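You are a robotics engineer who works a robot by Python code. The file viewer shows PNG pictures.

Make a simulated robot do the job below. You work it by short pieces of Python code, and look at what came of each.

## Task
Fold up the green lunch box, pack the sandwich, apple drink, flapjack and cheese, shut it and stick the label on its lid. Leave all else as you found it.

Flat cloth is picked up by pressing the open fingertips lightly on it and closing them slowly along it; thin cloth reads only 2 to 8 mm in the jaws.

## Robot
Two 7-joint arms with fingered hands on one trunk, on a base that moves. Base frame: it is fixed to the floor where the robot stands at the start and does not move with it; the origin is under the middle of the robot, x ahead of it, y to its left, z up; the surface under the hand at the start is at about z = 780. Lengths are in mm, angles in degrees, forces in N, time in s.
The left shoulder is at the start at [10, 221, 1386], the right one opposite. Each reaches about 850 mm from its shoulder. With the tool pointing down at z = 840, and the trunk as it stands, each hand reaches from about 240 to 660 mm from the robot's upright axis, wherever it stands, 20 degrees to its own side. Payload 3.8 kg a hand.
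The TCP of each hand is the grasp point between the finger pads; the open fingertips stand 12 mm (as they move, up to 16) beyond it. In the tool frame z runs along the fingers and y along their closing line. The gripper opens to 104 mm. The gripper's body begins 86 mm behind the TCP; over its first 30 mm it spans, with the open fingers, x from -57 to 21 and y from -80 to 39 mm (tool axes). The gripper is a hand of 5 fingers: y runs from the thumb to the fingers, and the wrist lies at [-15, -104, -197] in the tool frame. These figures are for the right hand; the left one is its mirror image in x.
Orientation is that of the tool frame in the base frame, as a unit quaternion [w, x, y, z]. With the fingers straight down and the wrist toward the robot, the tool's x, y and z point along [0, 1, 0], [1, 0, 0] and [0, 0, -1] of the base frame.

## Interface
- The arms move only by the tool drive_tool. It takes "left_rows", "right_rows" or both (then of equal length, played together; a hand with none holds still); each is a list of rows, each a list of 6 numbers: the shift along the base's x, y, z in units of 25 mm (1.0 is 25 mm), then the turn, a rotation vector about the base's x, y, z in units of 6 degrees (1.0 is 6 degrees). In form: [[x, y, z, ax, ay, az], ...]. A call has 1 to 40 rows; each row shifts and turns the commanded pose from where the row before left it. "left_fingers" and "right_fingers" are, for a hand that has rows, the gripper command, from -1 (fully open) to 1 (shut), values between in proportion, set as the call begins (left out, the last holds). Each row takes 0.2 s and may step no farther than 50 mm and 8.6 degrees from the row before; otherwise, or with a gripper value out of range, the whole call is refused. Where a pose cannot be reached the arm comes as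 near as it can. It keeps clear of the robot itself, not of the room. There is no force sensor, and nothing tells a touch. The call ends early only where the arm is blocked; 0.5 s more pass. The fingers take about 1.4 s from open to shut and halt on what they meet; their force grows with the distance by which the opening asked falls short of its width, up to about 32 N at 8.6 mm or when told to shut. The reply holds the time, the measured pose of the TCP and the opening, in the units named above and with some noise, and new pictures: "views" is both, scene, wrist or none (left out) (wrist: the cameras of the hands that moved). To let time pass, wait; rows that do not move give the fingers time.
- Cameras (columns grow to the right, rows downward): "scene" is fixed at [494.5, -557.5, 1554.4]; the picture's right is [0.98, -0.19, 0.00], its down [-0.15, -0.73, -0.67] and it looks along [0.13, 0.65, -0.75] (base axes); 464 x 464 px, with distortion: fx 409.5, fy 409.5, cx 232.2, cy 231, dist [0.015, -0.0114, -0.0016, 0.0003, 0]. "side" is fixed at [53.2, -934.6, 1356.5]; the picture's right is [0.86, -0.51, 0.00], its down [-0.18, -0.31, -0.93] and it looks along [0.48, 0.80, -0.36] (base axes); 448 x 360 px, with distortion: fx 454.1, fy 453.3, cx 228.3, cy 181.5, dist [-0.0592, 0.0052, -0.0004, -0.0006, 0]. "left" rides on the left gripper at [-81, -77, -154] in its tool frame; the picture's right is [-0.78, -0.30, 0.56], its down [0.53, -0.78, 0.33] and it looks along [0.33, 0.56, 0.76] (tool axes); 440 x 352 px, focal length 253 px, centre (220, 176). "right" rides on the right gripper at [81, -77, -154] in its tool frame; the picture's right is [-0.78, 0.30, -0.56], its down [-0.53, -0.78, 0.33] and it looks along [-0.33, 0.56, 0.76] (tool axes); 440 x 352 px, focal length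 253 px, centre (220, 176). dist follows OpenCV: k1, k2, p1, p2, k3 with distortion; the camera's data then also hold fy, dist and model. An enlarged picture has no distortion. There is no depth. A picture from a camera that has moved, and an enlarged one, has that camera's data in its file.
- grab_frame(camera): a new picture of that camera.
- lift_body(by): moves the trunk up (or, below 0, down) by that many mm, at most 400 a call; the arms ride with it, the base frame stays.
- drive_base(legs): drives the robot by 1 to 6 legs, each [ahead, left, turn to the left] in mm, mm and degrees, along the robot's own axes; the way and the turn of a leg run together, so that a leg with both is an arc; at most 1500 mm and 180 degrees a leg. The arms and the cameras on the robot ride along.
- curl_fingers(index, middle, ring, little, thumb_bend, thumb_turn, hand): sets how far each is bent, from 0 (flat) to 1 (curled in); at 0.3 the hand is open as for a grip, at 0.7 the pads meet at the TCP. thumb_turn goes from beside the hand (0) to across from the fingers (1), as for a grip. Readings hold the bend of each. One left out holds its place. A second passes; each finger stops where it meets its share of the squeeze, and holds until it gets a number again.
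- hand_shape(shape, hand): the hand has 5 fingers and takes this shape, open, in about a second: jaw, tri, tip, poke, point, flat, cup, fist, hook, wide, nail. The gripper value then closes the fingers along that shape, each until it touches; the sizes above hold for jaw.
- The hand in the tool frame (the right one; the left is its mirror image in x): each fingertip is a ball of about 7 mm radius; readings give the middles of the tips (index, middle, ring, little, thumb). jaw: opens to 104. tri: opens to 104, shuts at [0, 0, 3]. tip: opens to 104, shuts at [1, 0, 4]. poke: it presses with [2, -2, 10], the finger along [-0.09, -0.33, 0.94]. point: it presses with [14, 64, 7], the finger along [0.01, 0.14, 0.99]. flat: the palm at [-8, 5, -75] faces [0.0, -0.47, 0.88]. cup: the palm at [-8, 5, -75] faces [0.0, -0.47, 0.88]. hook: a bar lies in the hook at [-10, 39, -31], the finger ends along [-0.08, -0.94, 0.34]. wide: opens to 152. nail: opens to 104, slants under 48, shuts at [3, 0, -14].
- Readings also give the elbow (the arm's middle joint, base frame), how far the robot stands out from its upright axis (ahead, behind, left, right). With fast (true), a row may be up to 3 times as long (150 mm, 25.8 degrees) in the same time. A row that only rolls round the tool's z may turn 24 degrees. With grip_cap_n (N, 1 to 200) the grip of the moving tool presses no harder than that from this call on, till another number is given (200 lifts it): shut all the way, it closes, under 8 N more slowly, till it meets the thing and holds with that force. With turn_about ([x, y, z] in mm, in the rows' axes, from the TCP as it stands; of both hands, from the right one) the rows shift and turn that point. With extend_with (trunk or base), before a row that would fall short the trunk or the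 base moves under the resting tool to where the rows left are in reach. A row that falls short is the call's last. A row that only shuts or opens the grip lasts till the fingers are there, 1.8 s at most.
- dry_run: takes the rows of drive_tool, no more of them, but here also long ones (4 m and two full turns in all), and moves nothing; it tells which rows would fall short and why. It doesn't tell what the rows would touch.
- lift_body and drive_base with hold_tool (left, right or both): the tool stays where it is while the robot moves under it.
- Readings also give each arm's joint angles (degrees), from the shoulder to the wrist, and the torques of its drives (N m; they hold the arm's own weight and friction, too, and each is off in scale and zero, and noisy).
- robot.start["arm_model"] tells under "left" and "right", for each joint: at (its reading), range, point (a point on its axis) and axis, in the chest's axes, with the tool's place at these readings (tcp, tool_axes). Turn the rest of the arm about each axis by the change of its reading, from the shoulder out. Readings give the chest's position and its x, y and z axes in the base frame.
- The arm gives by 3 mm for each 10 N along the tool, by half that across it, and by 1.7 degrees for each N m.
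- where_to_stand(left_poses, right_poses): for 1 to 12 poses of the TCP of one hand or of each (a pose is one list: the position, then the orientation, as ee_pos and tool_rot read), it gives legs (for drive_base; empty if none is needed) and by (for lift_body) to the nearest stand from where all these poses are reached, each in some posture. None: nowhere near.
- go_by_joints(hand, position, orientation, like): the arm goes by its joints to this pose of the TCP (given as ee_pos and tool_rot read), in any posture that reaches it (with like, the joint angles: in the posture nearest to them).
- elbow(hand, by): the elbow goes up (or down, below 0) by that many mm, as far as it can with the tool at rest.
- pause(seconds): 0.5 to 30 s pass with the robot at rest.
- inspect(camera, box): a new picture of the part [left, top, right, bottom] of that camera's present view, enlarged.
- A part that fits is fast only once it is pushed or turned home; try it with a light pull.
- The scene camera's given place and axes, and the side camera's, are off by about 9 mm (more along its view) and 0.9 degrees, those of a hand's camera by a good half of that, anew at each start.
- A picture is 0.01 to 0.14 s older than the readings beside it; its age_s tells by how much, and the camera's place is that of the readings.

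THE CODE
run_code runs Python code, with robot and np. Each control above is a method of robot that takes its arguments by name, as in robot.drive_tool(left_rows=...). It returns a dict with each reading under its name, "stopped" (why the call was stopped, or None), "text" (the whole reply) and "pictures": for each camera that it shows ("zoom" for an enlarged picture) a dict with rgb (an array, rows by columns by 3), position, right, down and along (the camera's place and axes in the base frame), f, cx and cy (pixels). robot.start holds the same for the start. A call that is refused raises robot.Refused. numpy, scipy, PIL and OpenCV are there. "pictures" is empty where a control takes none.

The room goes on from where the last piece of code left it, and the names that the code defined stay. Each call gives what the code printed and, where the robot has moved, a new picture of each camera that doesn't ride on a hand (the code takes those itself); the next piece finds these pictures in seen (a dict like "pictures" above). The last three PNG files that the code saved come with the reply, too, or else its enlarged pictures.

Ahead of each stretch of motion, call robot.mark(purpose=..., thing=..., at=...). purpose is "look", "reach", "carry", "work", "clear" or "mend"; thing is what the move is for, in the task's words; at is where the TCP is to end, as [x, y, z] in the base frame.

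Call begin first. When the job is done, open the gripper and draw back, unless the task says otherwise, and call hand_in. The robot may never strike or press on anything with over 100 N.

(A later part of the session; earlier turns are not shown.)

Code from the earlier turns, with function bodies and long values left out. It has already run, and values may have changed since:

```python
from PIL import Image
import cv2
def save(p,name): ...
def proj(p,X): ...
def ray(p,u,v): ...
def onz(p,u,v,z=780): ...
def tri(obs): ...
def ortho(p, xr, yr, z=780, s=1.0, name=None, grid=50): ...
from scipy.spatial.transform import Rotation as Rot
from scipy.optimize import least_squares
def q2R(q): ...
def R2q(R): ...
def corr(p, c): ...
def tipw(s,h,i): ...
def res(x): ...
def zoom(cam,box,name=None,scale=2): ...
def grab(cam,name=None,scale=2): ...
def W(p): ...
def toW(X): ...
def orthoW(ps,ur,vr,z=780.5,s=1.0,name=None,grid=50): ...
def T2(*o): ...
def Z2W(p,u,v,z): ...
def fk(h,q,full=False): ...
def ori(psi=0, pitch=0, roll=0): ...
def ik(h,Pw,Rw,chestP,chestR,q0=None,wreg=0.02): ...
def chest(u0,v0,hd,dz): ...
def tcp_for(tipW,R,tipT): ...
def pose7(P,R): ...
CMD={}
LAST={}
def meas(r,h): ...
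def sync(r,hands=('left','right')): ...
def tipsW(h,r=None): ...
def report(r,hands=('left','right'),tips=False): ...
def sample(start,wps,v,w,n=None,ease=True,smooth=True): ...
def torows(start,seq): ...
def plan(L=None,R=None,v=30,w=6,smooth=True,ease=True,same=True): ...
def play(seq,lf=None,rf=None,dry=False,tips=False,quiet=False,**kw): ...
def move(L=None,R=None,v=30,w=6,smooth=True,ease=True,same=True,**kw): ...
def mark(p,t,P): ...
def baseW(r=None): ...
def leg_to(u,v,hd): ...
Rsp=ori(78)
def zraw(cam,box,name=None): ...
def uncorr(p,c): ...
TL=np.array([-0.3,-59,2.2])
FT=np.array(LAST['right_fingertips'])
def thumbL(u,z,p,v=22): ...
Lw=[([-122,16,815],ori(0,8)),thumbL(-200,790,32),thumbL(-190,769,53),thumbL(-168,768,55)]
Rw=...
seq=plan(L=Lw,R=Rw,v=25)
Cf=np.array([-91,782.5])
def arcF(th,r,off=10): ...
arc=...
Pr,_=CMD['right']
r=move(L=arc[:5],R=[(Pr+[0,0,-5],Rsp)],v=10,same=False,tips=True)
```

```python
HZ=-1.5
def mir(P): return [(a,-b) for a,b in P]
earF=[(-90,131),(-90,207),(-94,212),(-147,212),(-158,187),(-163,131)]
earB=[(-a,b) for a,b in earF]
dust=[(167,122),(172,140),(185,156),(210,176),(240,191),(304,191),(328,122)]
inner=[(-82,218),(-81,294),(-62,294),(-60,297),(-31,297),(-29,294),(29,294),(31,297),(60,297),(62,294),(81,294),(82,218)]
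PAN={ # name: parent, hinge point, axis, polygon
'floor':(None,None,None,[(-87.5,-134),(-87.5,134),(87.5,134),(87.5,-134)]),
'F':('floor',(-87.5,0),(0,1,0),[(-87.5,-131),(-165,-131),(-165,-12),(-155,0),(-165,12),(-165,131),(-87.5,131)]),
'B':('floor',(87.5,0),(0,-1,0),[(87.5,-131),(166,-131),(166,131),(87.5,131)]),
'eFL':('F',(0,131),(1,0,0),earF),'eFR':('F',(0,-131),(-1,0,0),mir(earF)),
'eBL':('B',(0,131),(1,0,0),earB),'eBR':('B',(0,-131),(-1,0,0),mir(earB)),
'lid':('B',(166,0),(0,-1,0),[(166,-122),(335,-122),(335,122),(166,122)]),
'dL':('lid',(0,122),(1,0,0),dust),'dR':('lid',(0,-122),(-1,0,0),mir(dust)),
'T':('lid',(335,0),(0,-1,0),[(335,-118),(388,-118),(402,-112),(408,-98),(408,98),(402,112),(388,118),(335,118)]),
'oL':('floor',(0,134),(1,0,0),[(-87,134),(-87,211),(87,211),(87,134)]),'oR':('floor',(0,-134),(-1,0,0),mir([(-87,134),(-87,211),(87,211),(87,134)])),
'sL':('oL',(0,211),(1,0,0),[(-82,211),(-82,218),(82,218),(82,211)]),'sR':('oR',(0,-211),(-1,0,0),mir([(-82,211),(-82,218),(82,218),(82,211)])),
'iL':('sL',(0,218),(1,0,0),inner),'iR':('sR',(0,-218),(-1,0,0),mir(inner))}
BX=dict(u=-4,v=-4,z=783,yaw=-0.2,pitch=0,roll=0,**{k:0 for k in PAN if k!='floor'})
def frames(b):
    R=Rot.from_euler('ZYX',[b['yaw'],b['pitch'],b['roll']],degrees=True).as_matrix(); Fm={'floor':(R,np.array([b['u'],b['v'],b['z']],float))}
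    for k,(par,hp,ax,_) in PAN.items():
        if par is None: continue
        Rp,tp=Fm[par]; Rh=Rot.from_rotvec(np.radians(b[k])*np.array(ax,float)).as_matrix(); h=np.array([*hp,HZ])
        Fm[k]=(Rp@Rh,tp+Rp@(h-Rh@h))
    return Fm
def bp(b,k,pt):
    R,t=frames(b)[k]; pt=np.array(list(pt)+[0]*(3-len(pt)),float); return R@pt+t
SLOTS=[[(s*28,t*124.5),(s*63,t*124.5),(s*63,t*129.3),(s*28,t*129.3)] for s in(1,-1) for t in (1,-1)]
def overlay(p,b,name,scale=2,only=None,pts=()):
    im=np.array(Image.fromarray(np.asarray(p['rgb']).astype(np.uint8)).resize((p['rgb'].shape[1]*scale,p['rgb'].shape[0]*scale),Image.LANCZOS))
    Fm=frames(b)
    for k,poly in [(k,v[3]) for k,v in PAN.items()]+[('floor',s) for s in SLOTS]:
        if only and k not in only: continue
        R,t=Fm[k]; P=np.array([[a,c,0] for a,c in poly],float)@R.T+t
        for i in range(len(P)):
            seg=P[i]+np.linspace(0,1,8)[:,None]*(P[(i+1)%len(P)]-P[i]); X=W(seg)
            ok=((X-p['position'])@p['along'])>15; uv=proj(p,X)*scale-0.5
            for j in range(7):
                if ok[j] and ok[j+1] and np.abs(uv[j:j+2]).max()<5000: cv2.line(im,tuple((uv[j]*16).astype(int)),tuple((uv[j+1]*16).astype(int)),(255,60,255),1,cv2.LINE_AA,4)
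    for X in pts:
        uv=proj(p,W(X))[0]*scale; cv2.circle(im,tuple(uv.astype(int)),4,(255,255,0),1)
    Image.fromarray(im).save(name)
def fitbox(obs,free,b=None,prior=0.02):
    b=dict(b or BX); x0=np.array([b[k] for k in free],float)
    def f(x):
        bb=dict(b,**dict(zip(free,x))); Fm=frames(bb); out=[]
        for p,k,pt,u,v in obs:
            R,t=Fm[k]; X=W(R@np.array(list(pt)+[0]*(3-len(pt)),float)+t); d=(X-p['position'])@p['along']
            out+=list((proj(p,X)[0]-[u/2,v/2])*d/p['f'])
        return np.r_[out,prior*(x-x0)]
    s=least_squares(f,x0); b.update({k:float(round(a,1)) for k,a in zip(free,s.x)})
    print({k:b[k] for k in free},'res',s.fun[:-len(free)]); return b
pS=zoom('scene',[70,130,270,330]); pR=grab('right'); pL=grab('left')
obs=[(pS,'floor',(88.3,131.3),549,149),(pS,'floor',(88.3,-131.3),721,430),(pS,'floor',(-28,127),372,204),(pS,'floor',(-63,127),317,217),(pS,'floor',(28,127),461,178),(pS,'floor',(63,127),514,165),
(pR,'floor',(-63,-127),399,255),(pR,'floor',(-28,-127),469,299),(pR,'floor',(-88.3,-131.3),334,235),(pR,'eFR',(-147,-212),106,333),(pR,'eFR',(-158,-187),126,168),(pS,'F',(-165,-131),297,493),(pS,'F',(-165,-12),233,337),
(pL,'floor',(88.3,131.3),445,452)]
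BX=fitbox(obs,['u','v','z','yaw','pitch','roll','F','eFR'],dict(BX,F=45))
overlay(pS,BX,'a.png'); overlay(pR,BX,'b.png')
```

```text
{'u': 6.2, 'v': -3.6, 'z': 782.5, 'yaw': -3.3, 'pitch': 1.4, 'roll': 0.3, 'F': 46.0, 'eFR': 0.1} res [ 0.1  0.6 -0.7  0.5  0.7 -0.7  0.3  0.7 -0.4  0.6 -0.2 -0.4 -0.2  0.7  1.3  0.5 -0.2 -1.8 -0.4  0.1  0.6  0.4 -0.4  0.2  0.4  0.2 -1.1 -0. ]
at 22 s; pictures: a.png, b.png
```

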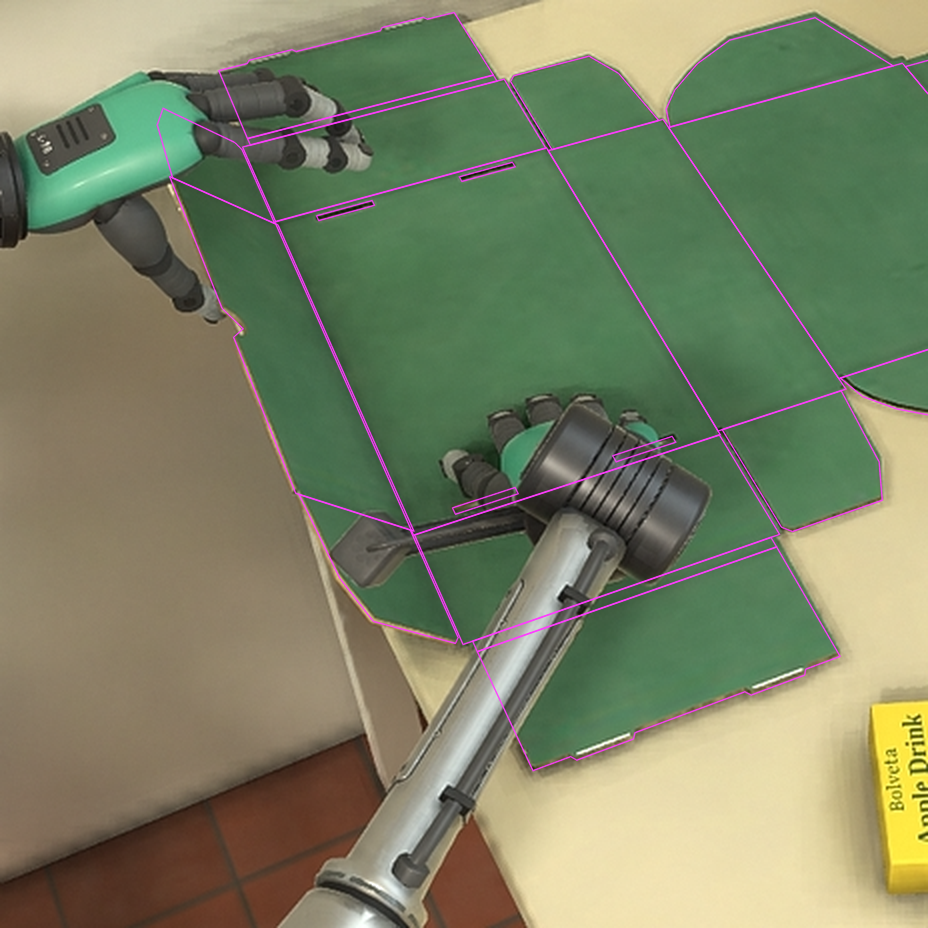

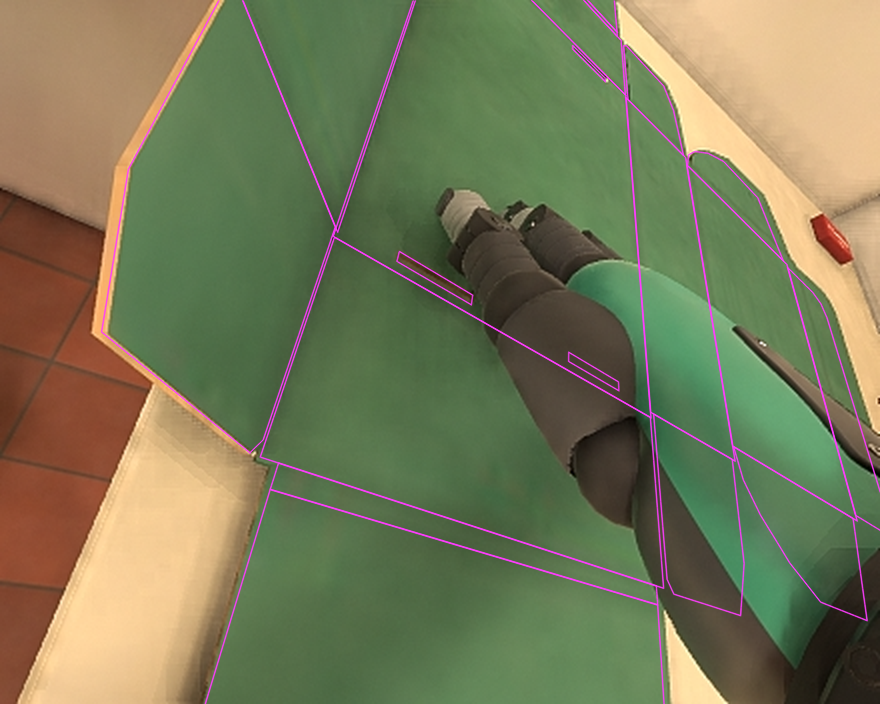

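```python
TL=np.array([-0.3,-54,2.8]); FT=np.array([[11.2,94.1,-20.8],[-11.5,106.7,-20.8],[-32.7,98.4,-23.9],[-54.4,72.8,-32.0],[41.8,56.6,-46.4]])
Cf=np.array([-79.5,782])
R88=ori(88)
Lw=[thumbL(*arcF(20,66),52,28)]
Rw=[(tcp_for([8,-70,796],ori(80),FT[1]),ori(80)),(tcp_for([33,-5,796],R88,FT[1]),R88),(tcp_for([35,0,779],R88,FT[1]),R88,8)]
mark('mend','floor of the lunch box',Rw[-1][0])
r=move(L=Lw,R=Rw,v=14,same=False,tips=True); print(r['right_joint torques'],r['right_fingertips'],r['left_joint torques'])
pS=zoom('scene',[70,130,270,330]); pR=grab('right'); 
overlay(pS,BX,'a.png'); overlay(pR,BX,'b.png')
```

```text
left: P [-115.4   29.2  839.5] dev [-1.5  0.9  0. ] rot [0.1 0.3 0. ] w 103.5 elbow [-657.   34.  944.] q [-19.  18.  -5. 110.   3.   5.  11.]
   tips [[-77.3, 23.0, 883.0], [-75.5, 40.5, 883.3], [-78.4, 57.1, 886.9], [-95.0, 72.4, 896.0], [-151.2, 29.5, 791.2]] bend [0.3, 0.3, 0.3, 0.3, 0.3, 0.97]
right: P [  22.  -105.   760.9] dev [2.2 1.2 2.7] rot [ 1.2 -0.3  0.2] w 0.0 elbow [-232. -379. 1057.] q [ 58.  -4. -43.  29.  68. -57. -68.]
   tips [[12.7, -8.6, 788.3], [36.3, 4.0, 788.3], [58.6, -8.5, 788.6], [78.5, -34.2, 795.4], [-18.2, -48.1, 808.3]] bend [0.0, 0.0, 0.0, 0.02, 0.7, 0.0]
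[12.68, -3.03, 1.09, 4.01, -0.17, 0.07, 0.02] [[12.2, 96.6, -25.4], [-11.0, 110.0, -25.0], [-33.7, 98.2, -25.4], [-54.4, 73.3, -32.7], [41.8, 56.6, -46.4]] [3.13, 0.95, 1.97, 6.48, 0.07, 0.97, -0.03]
at 26 s; pictures: scene, side, a.png, b.png
```

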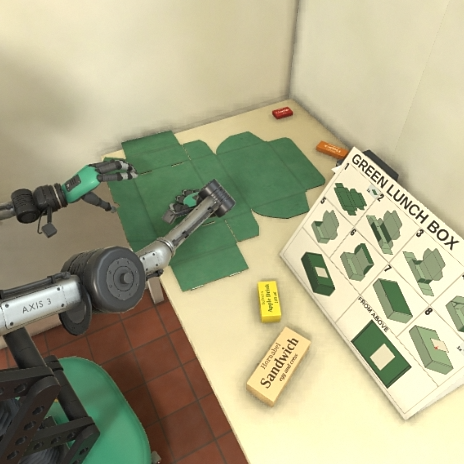

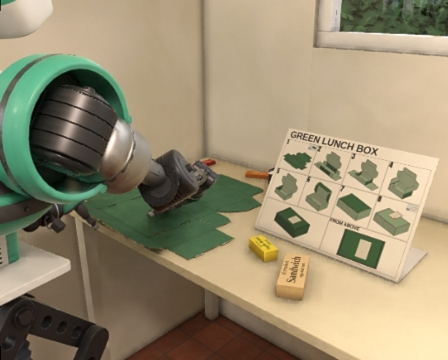

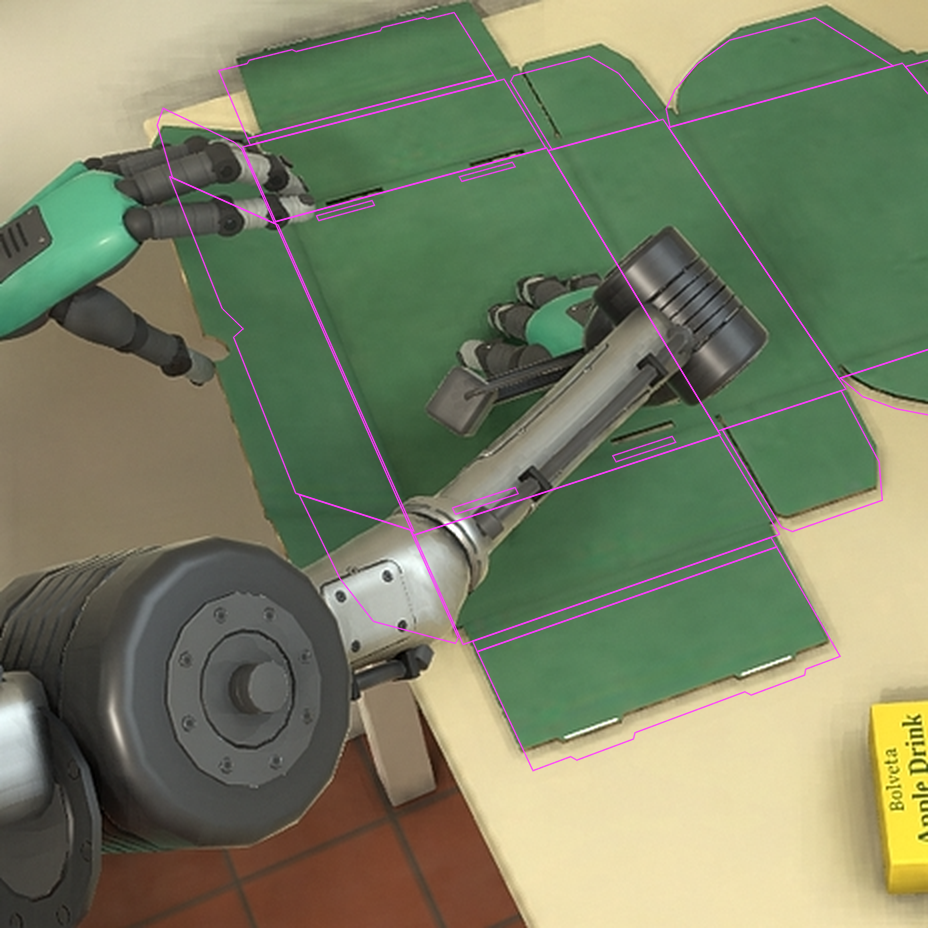

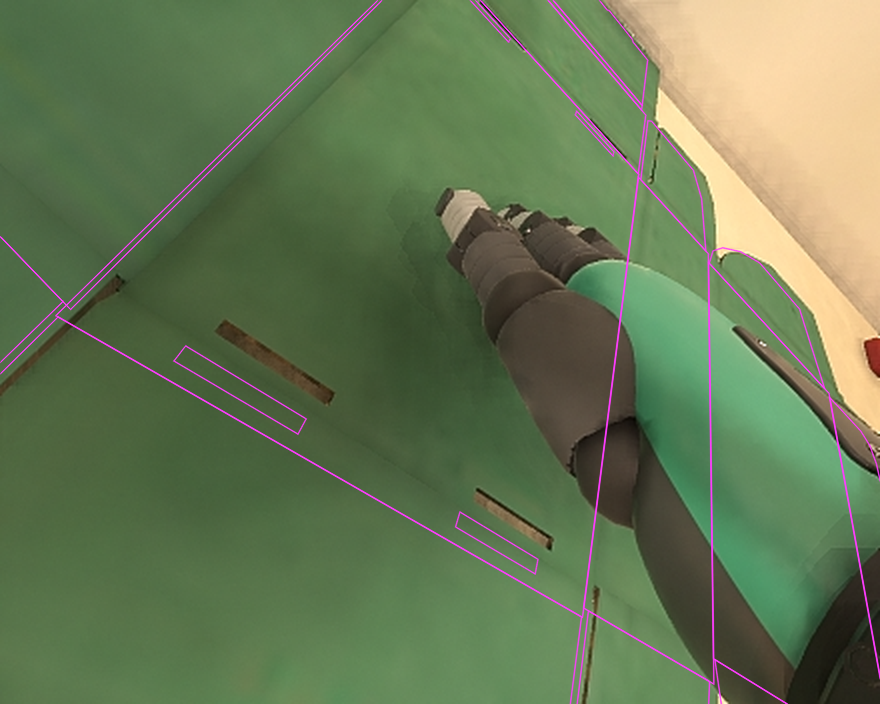

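```python
obs=[(pS,'floor',(88.3,131.3),558,138),(pS,'floor',(88.3,-131.3),719,416),(pS,'floor',(-28,127),382,190),(pS,'floor',(-63,127),327,204),(pS,'floor',(28,127),471,165),(pS,'floor',(63,127),523,152),
(pR,'floor',(-63,-127),221,326),(pR,'floor',(-28,-127),332,399),(pR,'floor',(28,-127),477,495),(pR,'floor',(63,-127),552,544),(pR,'floor',(-88.3,-131.3),122,282),(pS,'F',(-165,-12),217,371),(pS,'F',(-165,12),204,337),(pS,'eFL',(-147,212),163,126),
(pS,'iR',(-81,-294),523,747),(pS,'iR',(81,-294),828,642),(pS,'iL',(-81,294),237,62)]
BX=fitbox(obs,['u','v','z','yaw','pitch','roll','F','iL'],dict(BX,F=20))
overlay(pS,BX,'a.png'); overlay(grab('left'),BX,'b.png')
```

```text
{'u': 14.0, 'v': 7.6, 'z': 781.2, 'yaw': -4.7, 'pitch': 0.5, 'roll': 0.1, 'F': 20.8, 'iL': -2.5} res [ 0.8 -0.4  0.   0.3  1.1 -0.6  0.9 -0.1 -0.3  0.5  0.4 -0.3  0.4  0.2 -0.  -0.1 -0.4 -0.7 -0.5 -0.7 -0.7 -0.9 -1.5 -2.3  0.2  0.6 -0.9  1.4  0.2  1.6  1.8
 -0.5 -0.1  0. ]
at 26 s; pictures: a.png, b.png
```

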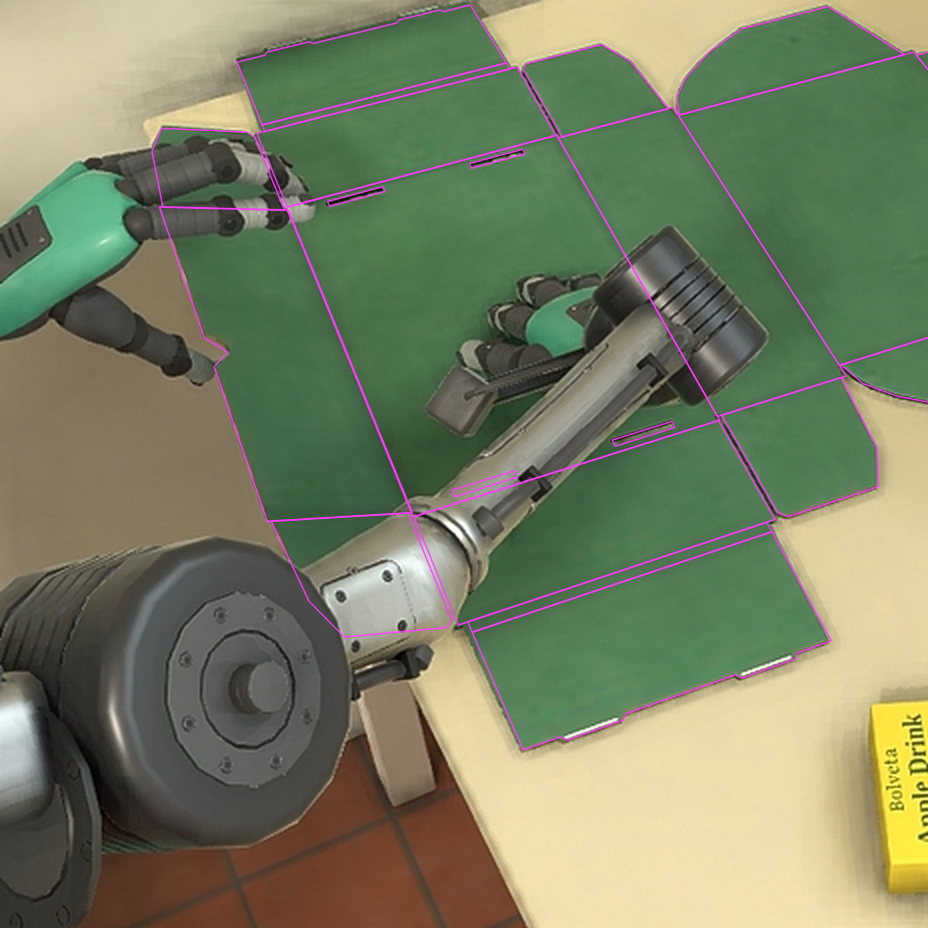

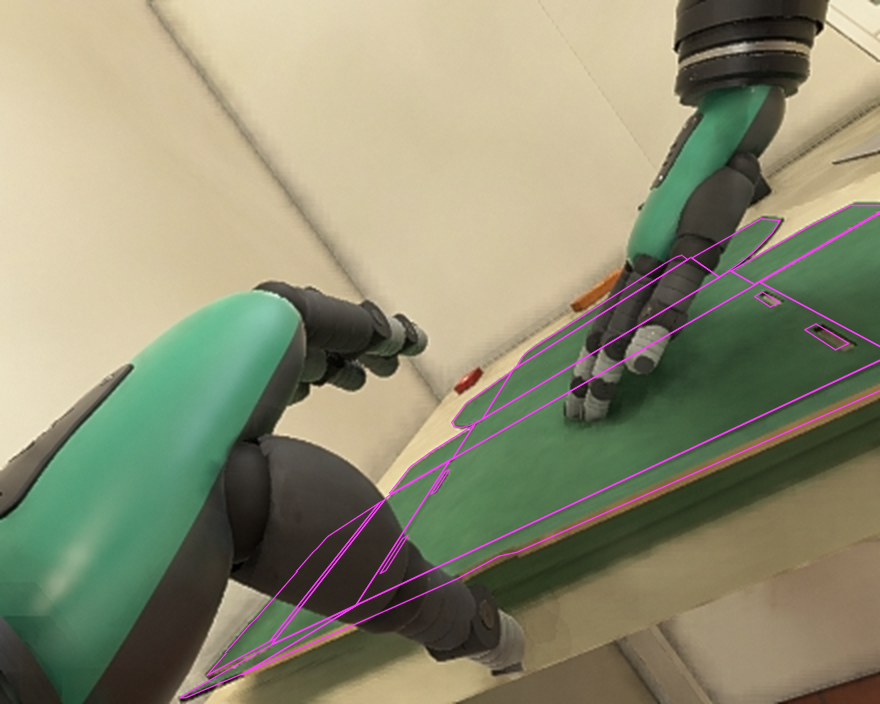

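```python
def Rz(a): return Rot.from_euler('z',a,degrees=True).as_matrix()
def bpt(pt,b=None):
    b=b or BX; return np.array([b['u'],b['v'],782.5])+Rz(b['yaw'])@np.array(pt,float)
def thF(th,r,p,vb=24,off=10.5):
    t=np.radians(th); q=np.array([-87.5,-1.5])+r*np.array([-np.cos(t),np.sin(t)])+off*np.array([-np.sin(t),-np.cos(t)])
    R=ori(BX['yaw']*0.6,p); return (tcp_for(bpt([q[0],vb,q[1]]),R,TL),R)
arc=[thF(*a) for a in [(22,62,52),(40,60,50),(60,60,39),(80,60,23),(100,60,10),(118,60,3)]]
mark('work','front wall of the lunch box',arc[-1][0])
Pr,_=CMD['right']
r=move(L=arc[:4],R=[(Pr+[0,0,-6],R88)],v=11,same=False,tips=True); print(r['right_joint torques'],r['right_fingertips'],r['left_joint torques'])
pS=zoom('scene',[70,130,270,330]); pR=grab('right'); 
overlay(pS,dict(BX,F=80),'a.png'); overlay(pR,dict(BX,F=80),'b.png')
```

```text
left: P [-45.3  38.2 863.5] dev [-2.  -0.1  1.6] rot [0.1 0.2 0.2] w 98.3 elbow [-539.  126.  969.] q [ 10.  34. -19. 109.  20. -42.  17.]
   tips [[8.7, 29.4, 883.2], [11.2, 46.8, 882.6], [11.2, 63.5, 887.1], [1.7, 79.2, 903.2], [-99.0, 40.3, 838.8]] bend [0.3, 0.3, 0.3, 0.3, 0.34, 0.97]
right: P [  22.5 -101.9  760.7] dev [2.7 4.3 8.5] rot [ 2.7 -0.7  0.2] w 95.9 elbow [-233. -379. 1054.] q [ 58.  -4. -42.  28.  69. -56. -70.]
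   tips [[13.0, -6.6, 789.3], [36.8, 4.8, 785.8], [58.2, -7.1, 788.2], [77.8, -32.0, 798.8], [-18.1, -46.2, 809.3]] bend [0.01, 0.0, 0.01, 0.02, 0.7, 0.0]
[8.32, -0.29, -1.01, 0.52, -1.45, -0.56, -0.06] [[12.2, 96.2, -24.2], [-11.2, 108.2, -19.9], [-33.0, 97.1, -22.6], [-53.5, 73.3, -34.1], [41.8, 56.6, -46.4]] [9.19, 2.68, 4.7, 6.37, -0.27, 1.35, -0.02]
at 28 s; pictures: scene, side, a.png, b.png
```

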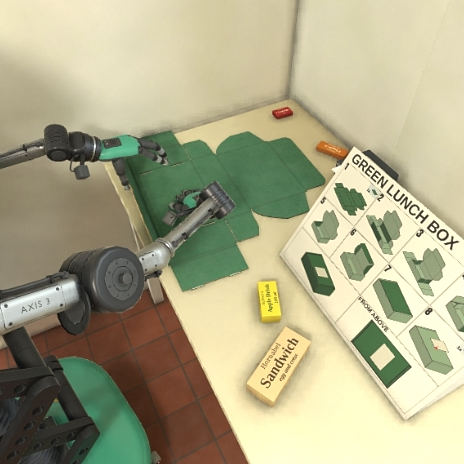

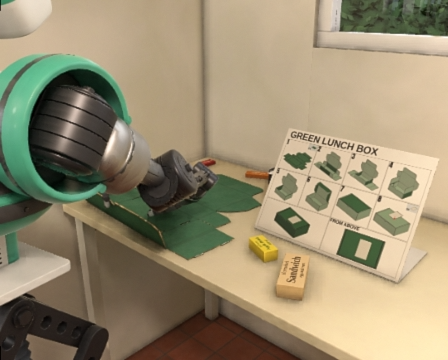

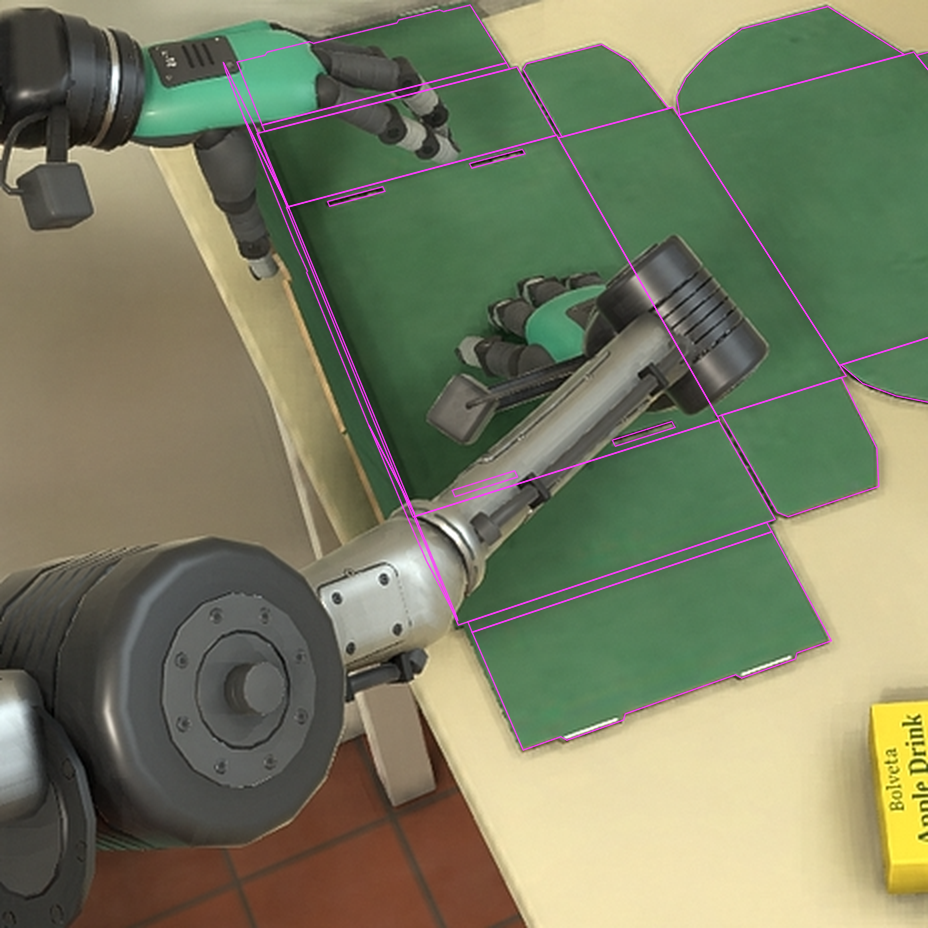

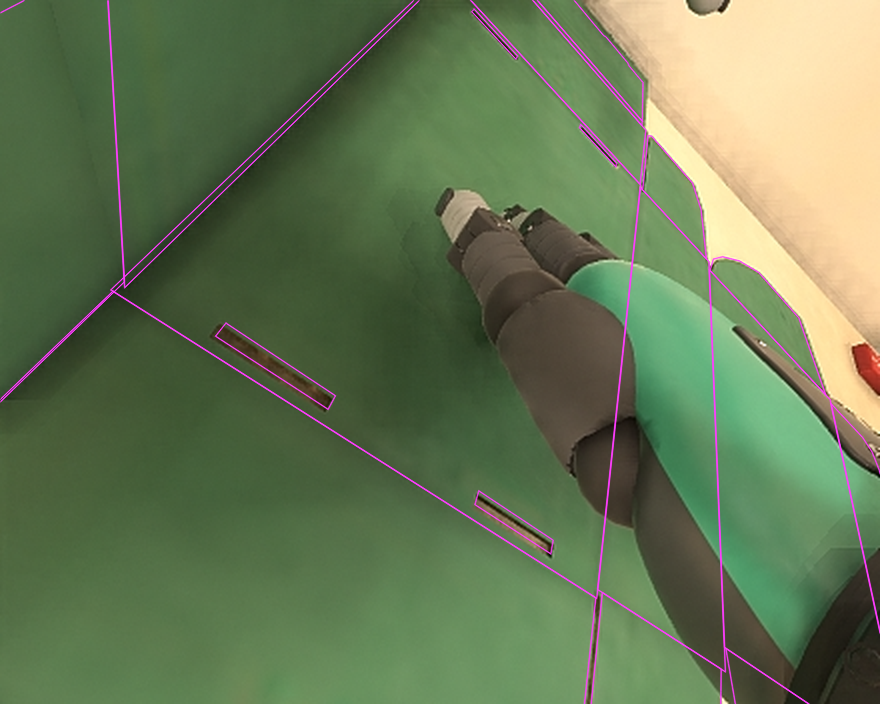

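```python
arc=[thF(*a) for a in [(100,60,10),(113,61,4),(126,61,0)]]
r=move(L=arc,v=11,tips=True); print(r['left_joint torques'])
pS=zoom('scene',[70,130,270,330]); pD=zoom('side',[60,160,240,304])
overlay(pS,dict(BX,F=118),'a.png'); overlay(pD,dict(BX,F=118),'b.png')
```

```text
left: P [  8.1  35.3 841.9] dev [-1.9  1.2  2.6] rot [0.2 0.1 0.2] w 96.4 elbow [-420.  105.  997.] q [ 36.  25. -29.  84.  30. -66.  10.]
   tips [[65.5, 26.4, 838.8], [67.6, 43.8, 837.6], [69.4, 60.4, 842.1], [67.0, 75.7, 860.9], [-51.3, 37.3, 840.6]] bend [0.3, 0.3, 0.3, 0.3, 0.36, 0.97]
[12.46, 0.88, 4.31, 5.54, -0.44, 1.39, 0.02]
at 30 s; pictures: scene, side, a.png, b.png
```

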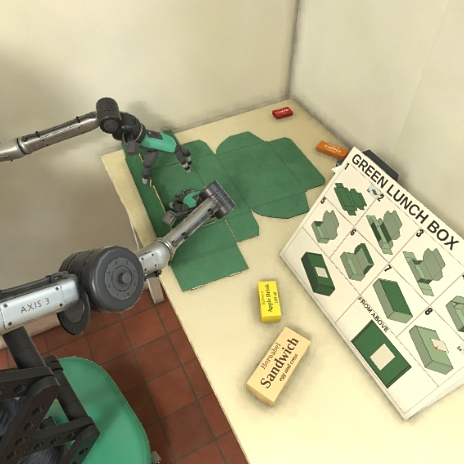

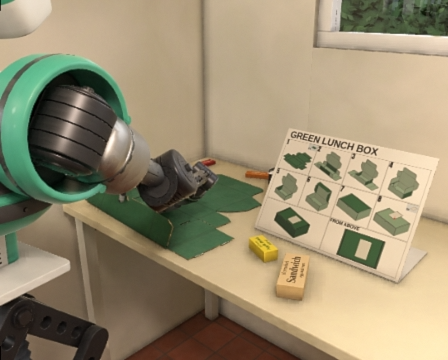

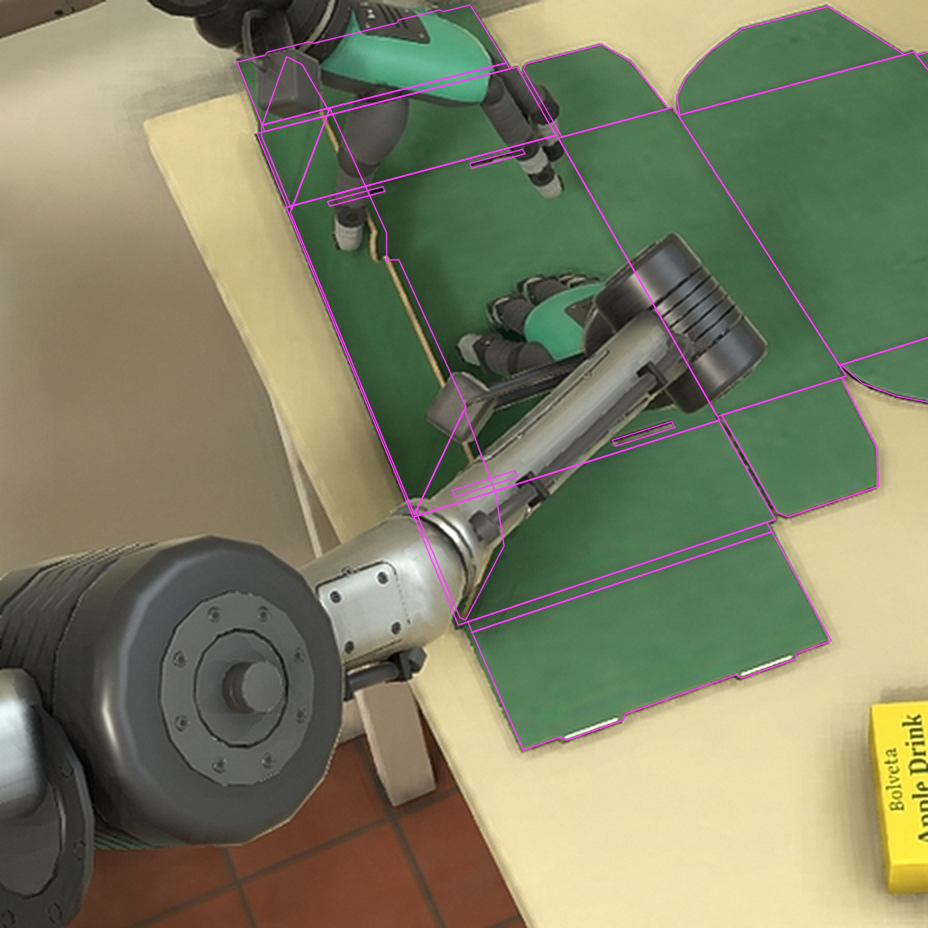

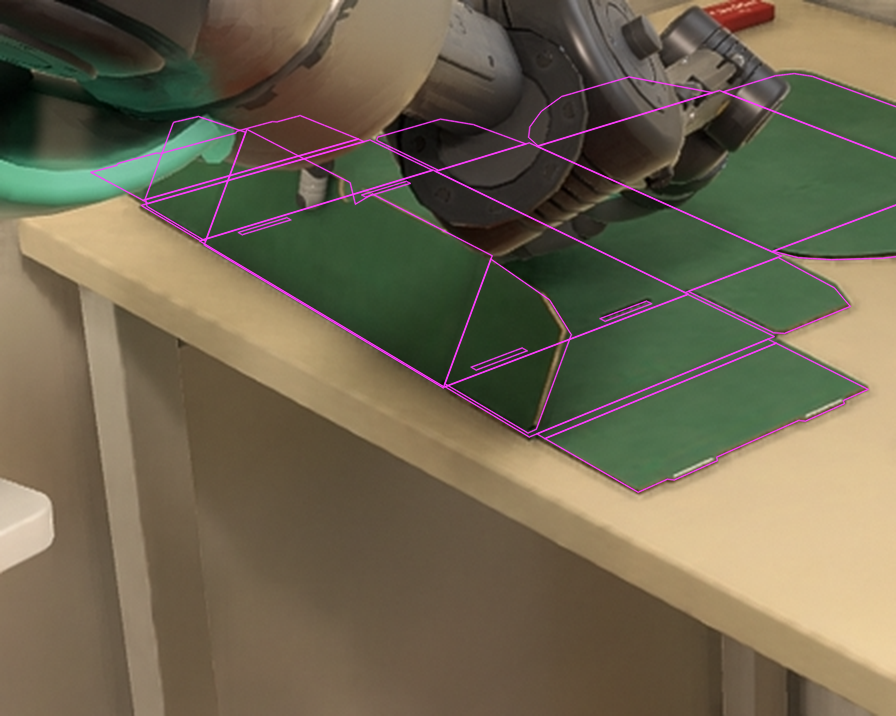

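```python
obs=[(pS,'F',(-165,-12),390,258),(pD,'eFR',(-147,-212),566,335),(pD,'eFR',(-158,-187),546,295)]
b_=fitbox(obs,['F'],dict(BX,F=114))
r=move(L=[thF(100,60,0),thF(72,58,0)],v=14,tips=True)
pS=zoom('scene',[70,130,270,330]); pD=zoom('side',[60,160,240,304])
overlay(pS,dict(BX,F=90),'a.png',only=['F','eFR','eFL']); overlay(pD,dict(BX,F=90),'b.png',only=['F','eFR','eFL'])
```

```text
{'F': 114.5} res [ 0.5  0.5  0.2 -0.7 -1.2  2. ]
left: P [-46.3  39.5 836.9] dev [-1.2  0.8  1.2] rot [0.1 0.1 0.2] w 94.3 elbow [-466.  125.  984.] q [ 26.  31. -26.  97.  30. -67.  13.]
   tips [[11.1, 30.6, 833.9], [13.3, 48.0, 832.6], [15.0, 64.5, 837.2], [12.6, 79.9, 855.9], [-103.6, 41.3, 834.8]] bend [0.3, 0.3, 0.3, 0.3, 0.38, 0.97]
at 34 s; pictures: scene, side, a.png, b.png
```

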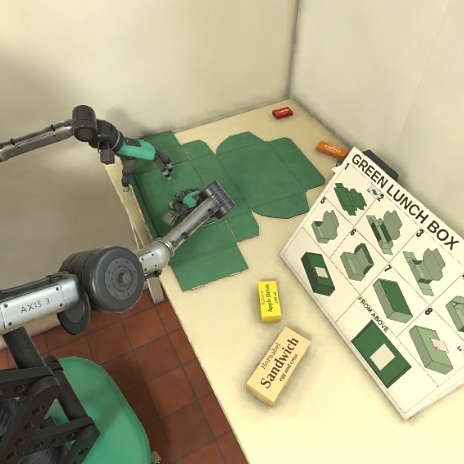

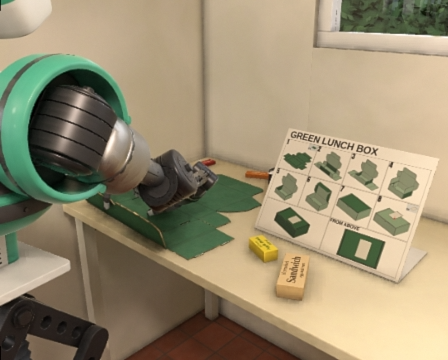

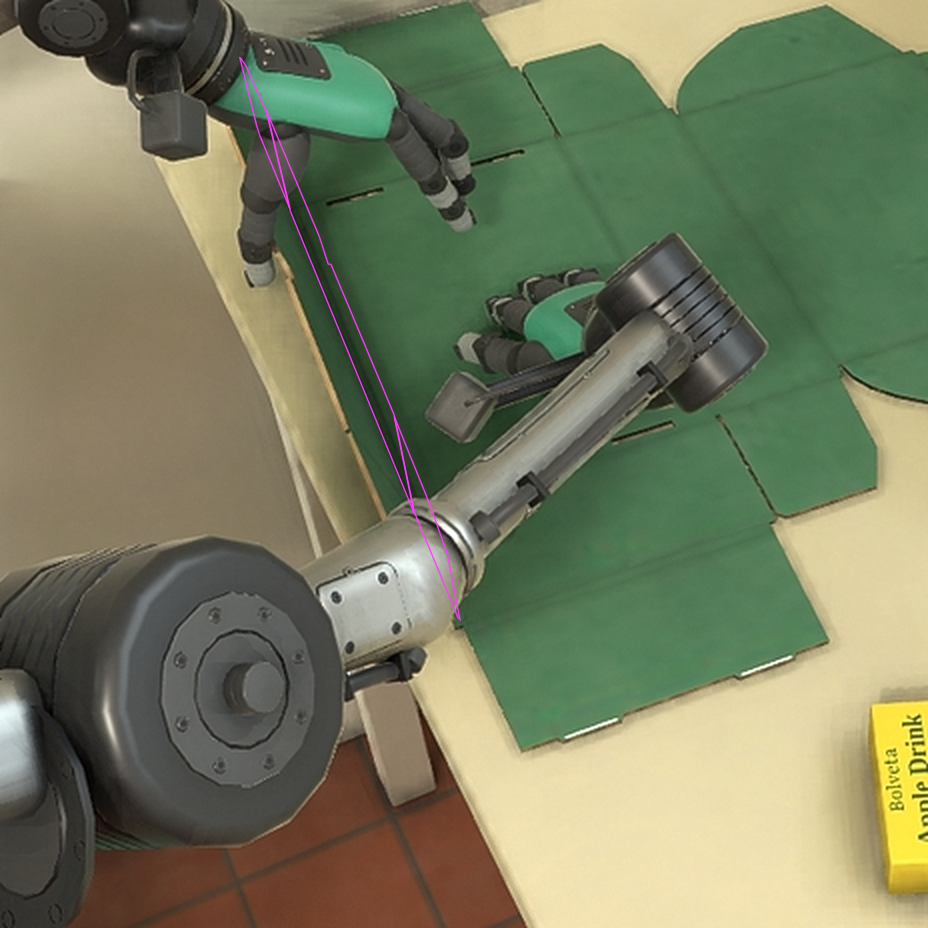

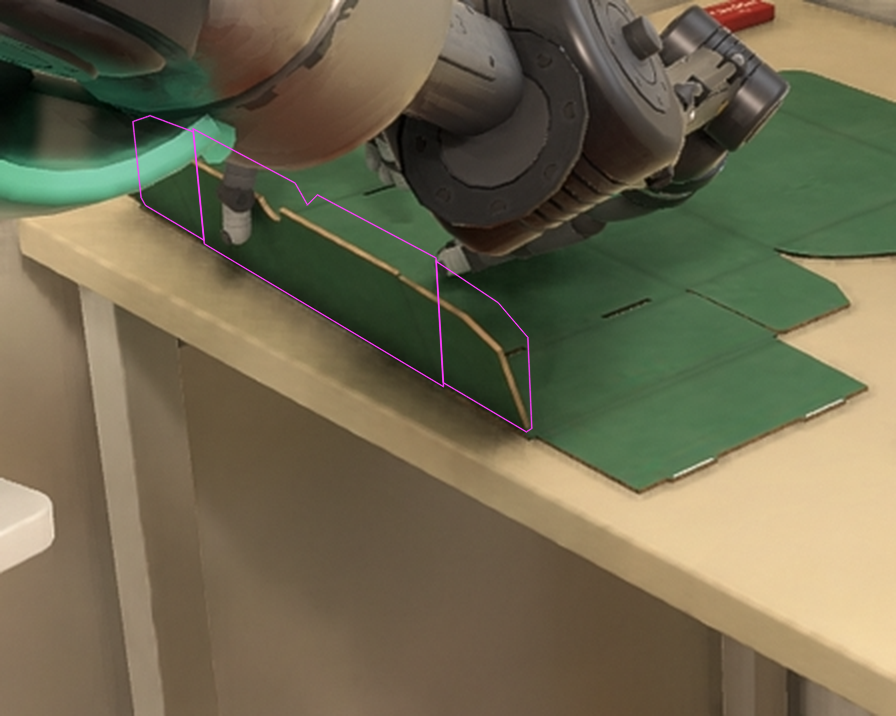

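```python
b_=fitbox([(pS,'F',(-165,-12),289,279),(pD,'eFR',(-147,-212),503,352),(pD,'eFR',(-158,-187),468,318)],['F'],dict(BX,F=70))
r=move(L=[thF(42,64,5,off=16)],v=14,tips=True)
pS=zoom('scene',[70,130,270,330]); pD=zoom('side',[60,160,240,304])
overlay(pS,dict(BX,F=55),'a.png',only=['F','eFR','eFL']); overlay(pD,dict(BX,F=55),'b.png',only=['F','eFR','eFL'])
```

```text
{'F': 73.5} res [ 1.3  0.2 -1.  -0.5 -0.8  0.3]
left: P [-74.9  41.3 818.2] dev [ 0.9  0.2 -1.2] rot [ 0.1 -0.2  0. ] w 98.1 elbow [-513.  138.  976.] q [ 16.  35. -23. 105.  27. -58.  15.]
   tips [[-17.5, 32.3, 820.5], [-15.2, 49.7, 819.3], [-13.8, 66.2, 823.9], [-17.9, 81.7, 842.3], [-132.8, 44.3, 810.6]] bend [0.3, 0.3, 0.3, 0.3, 0.34, 0.97]
at 38 s; pictures: scene, side, a.png, b.png
```

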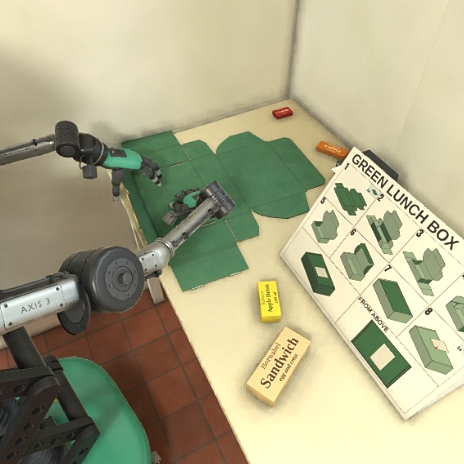

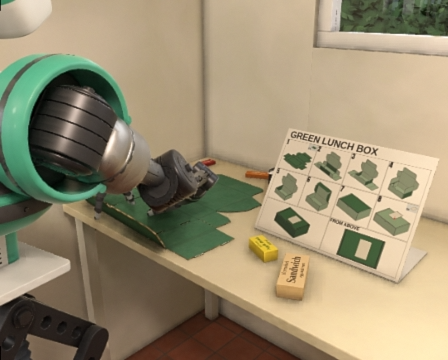

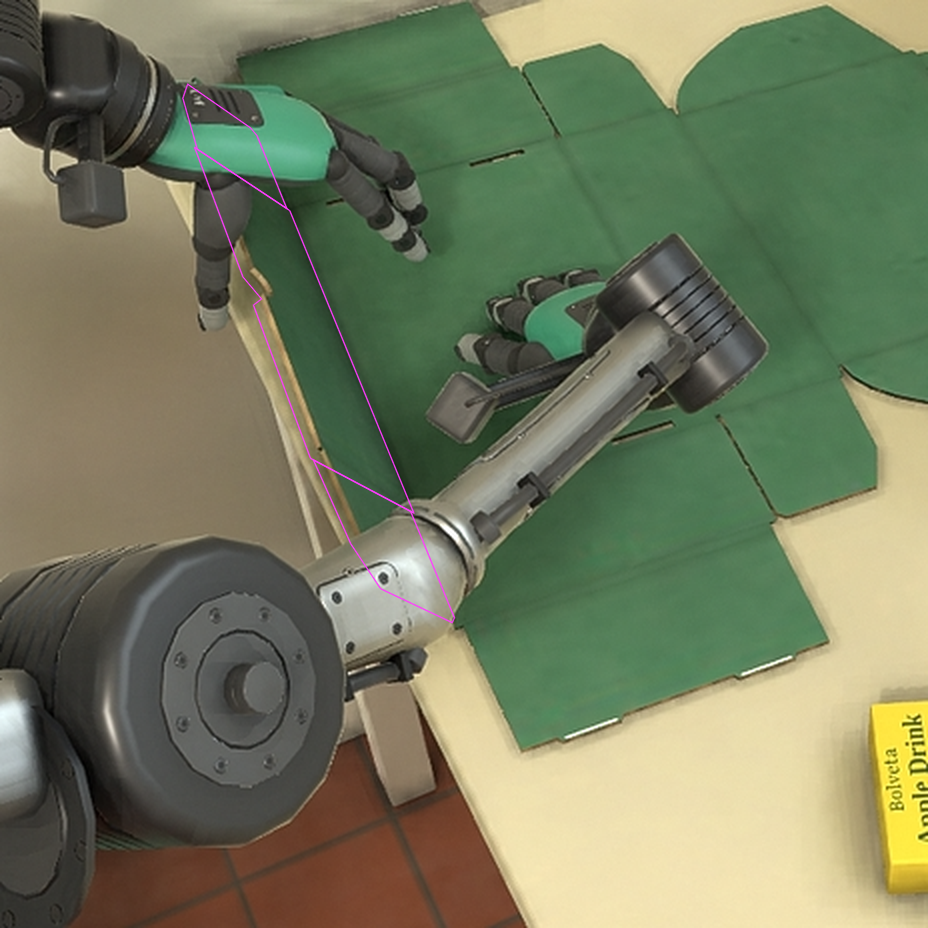

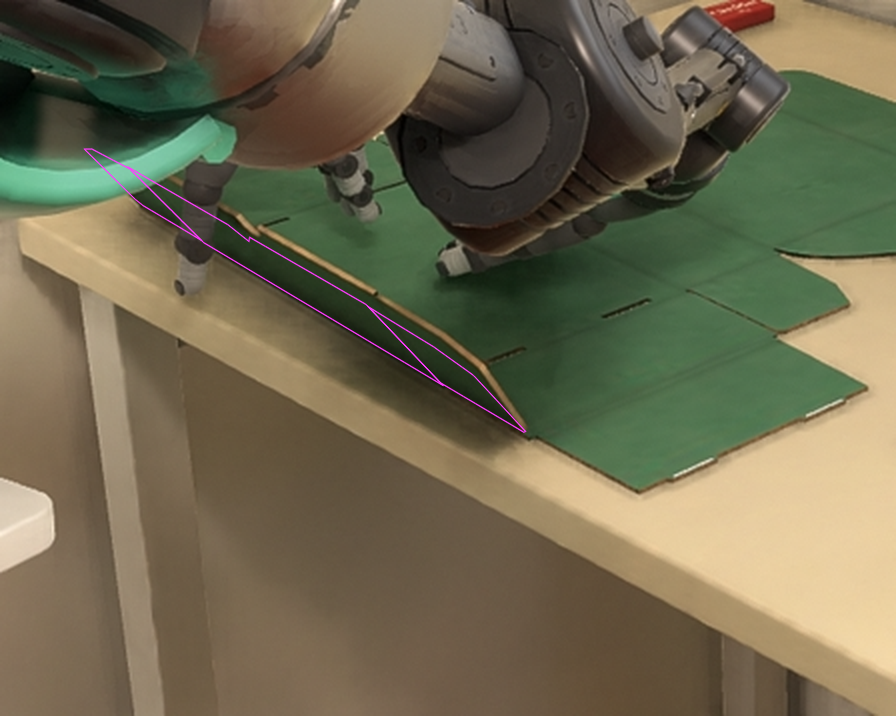

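```python
b_=fitbox([(pS,'F',(-165,-12),266,296),(pD,'eFR',(-147,-212),484,367),(pS,'F',(-165,-131),320,449)],['F'],dict(BX,F=60))
def thB(ub,zb,p=3,vb=24): R=ori(BX['yaw']*0.6,p); return (tcp_for(bpt([ub,vb,zb]),R,TL),R)
arc=[thF(*a) for a in [(68,64,4),(90,66,3),(113,68,3),(136,68,3)]]
mark('work','front wall of the lunch box',thB(-42,17)[0])
r=move(L=arc,v=20,tips=True)
pS=zoom('scene',[70,130,270,330]); pD=zoom('side',[60,160,240,304])
overlay(pS,dict(BX,F=125),'a.png'); overlay(pD,dict(BX,F=125),'b.png',only=['F','eFR','eFL'])
```

```text
{'F': 60.9} res [-0.7  0.  -1.1 -0.2  1.3 -0.1]
left: P [ 24.6  33.  841.8] dev [0.6 0.1 0.4] rot [-0.1 -0.  -0.1] w 103.3 elbow [-413.  101.  995.] q [ 37.  24. -29.  82.  28. -61.   9.]
   tips [[82.0, 23.9, 842.0], [84.3, 41.3, 840.7], [85.9, 57.9, 845.2], [82.5, 73.4, 863.7], [-35.8, 35.8, 837.3]] bend [0.3, 0.3, 0.3, 0.3, 0.26, 0.97]
at 40 s; pictures: scene, side, a.png, b.png
```

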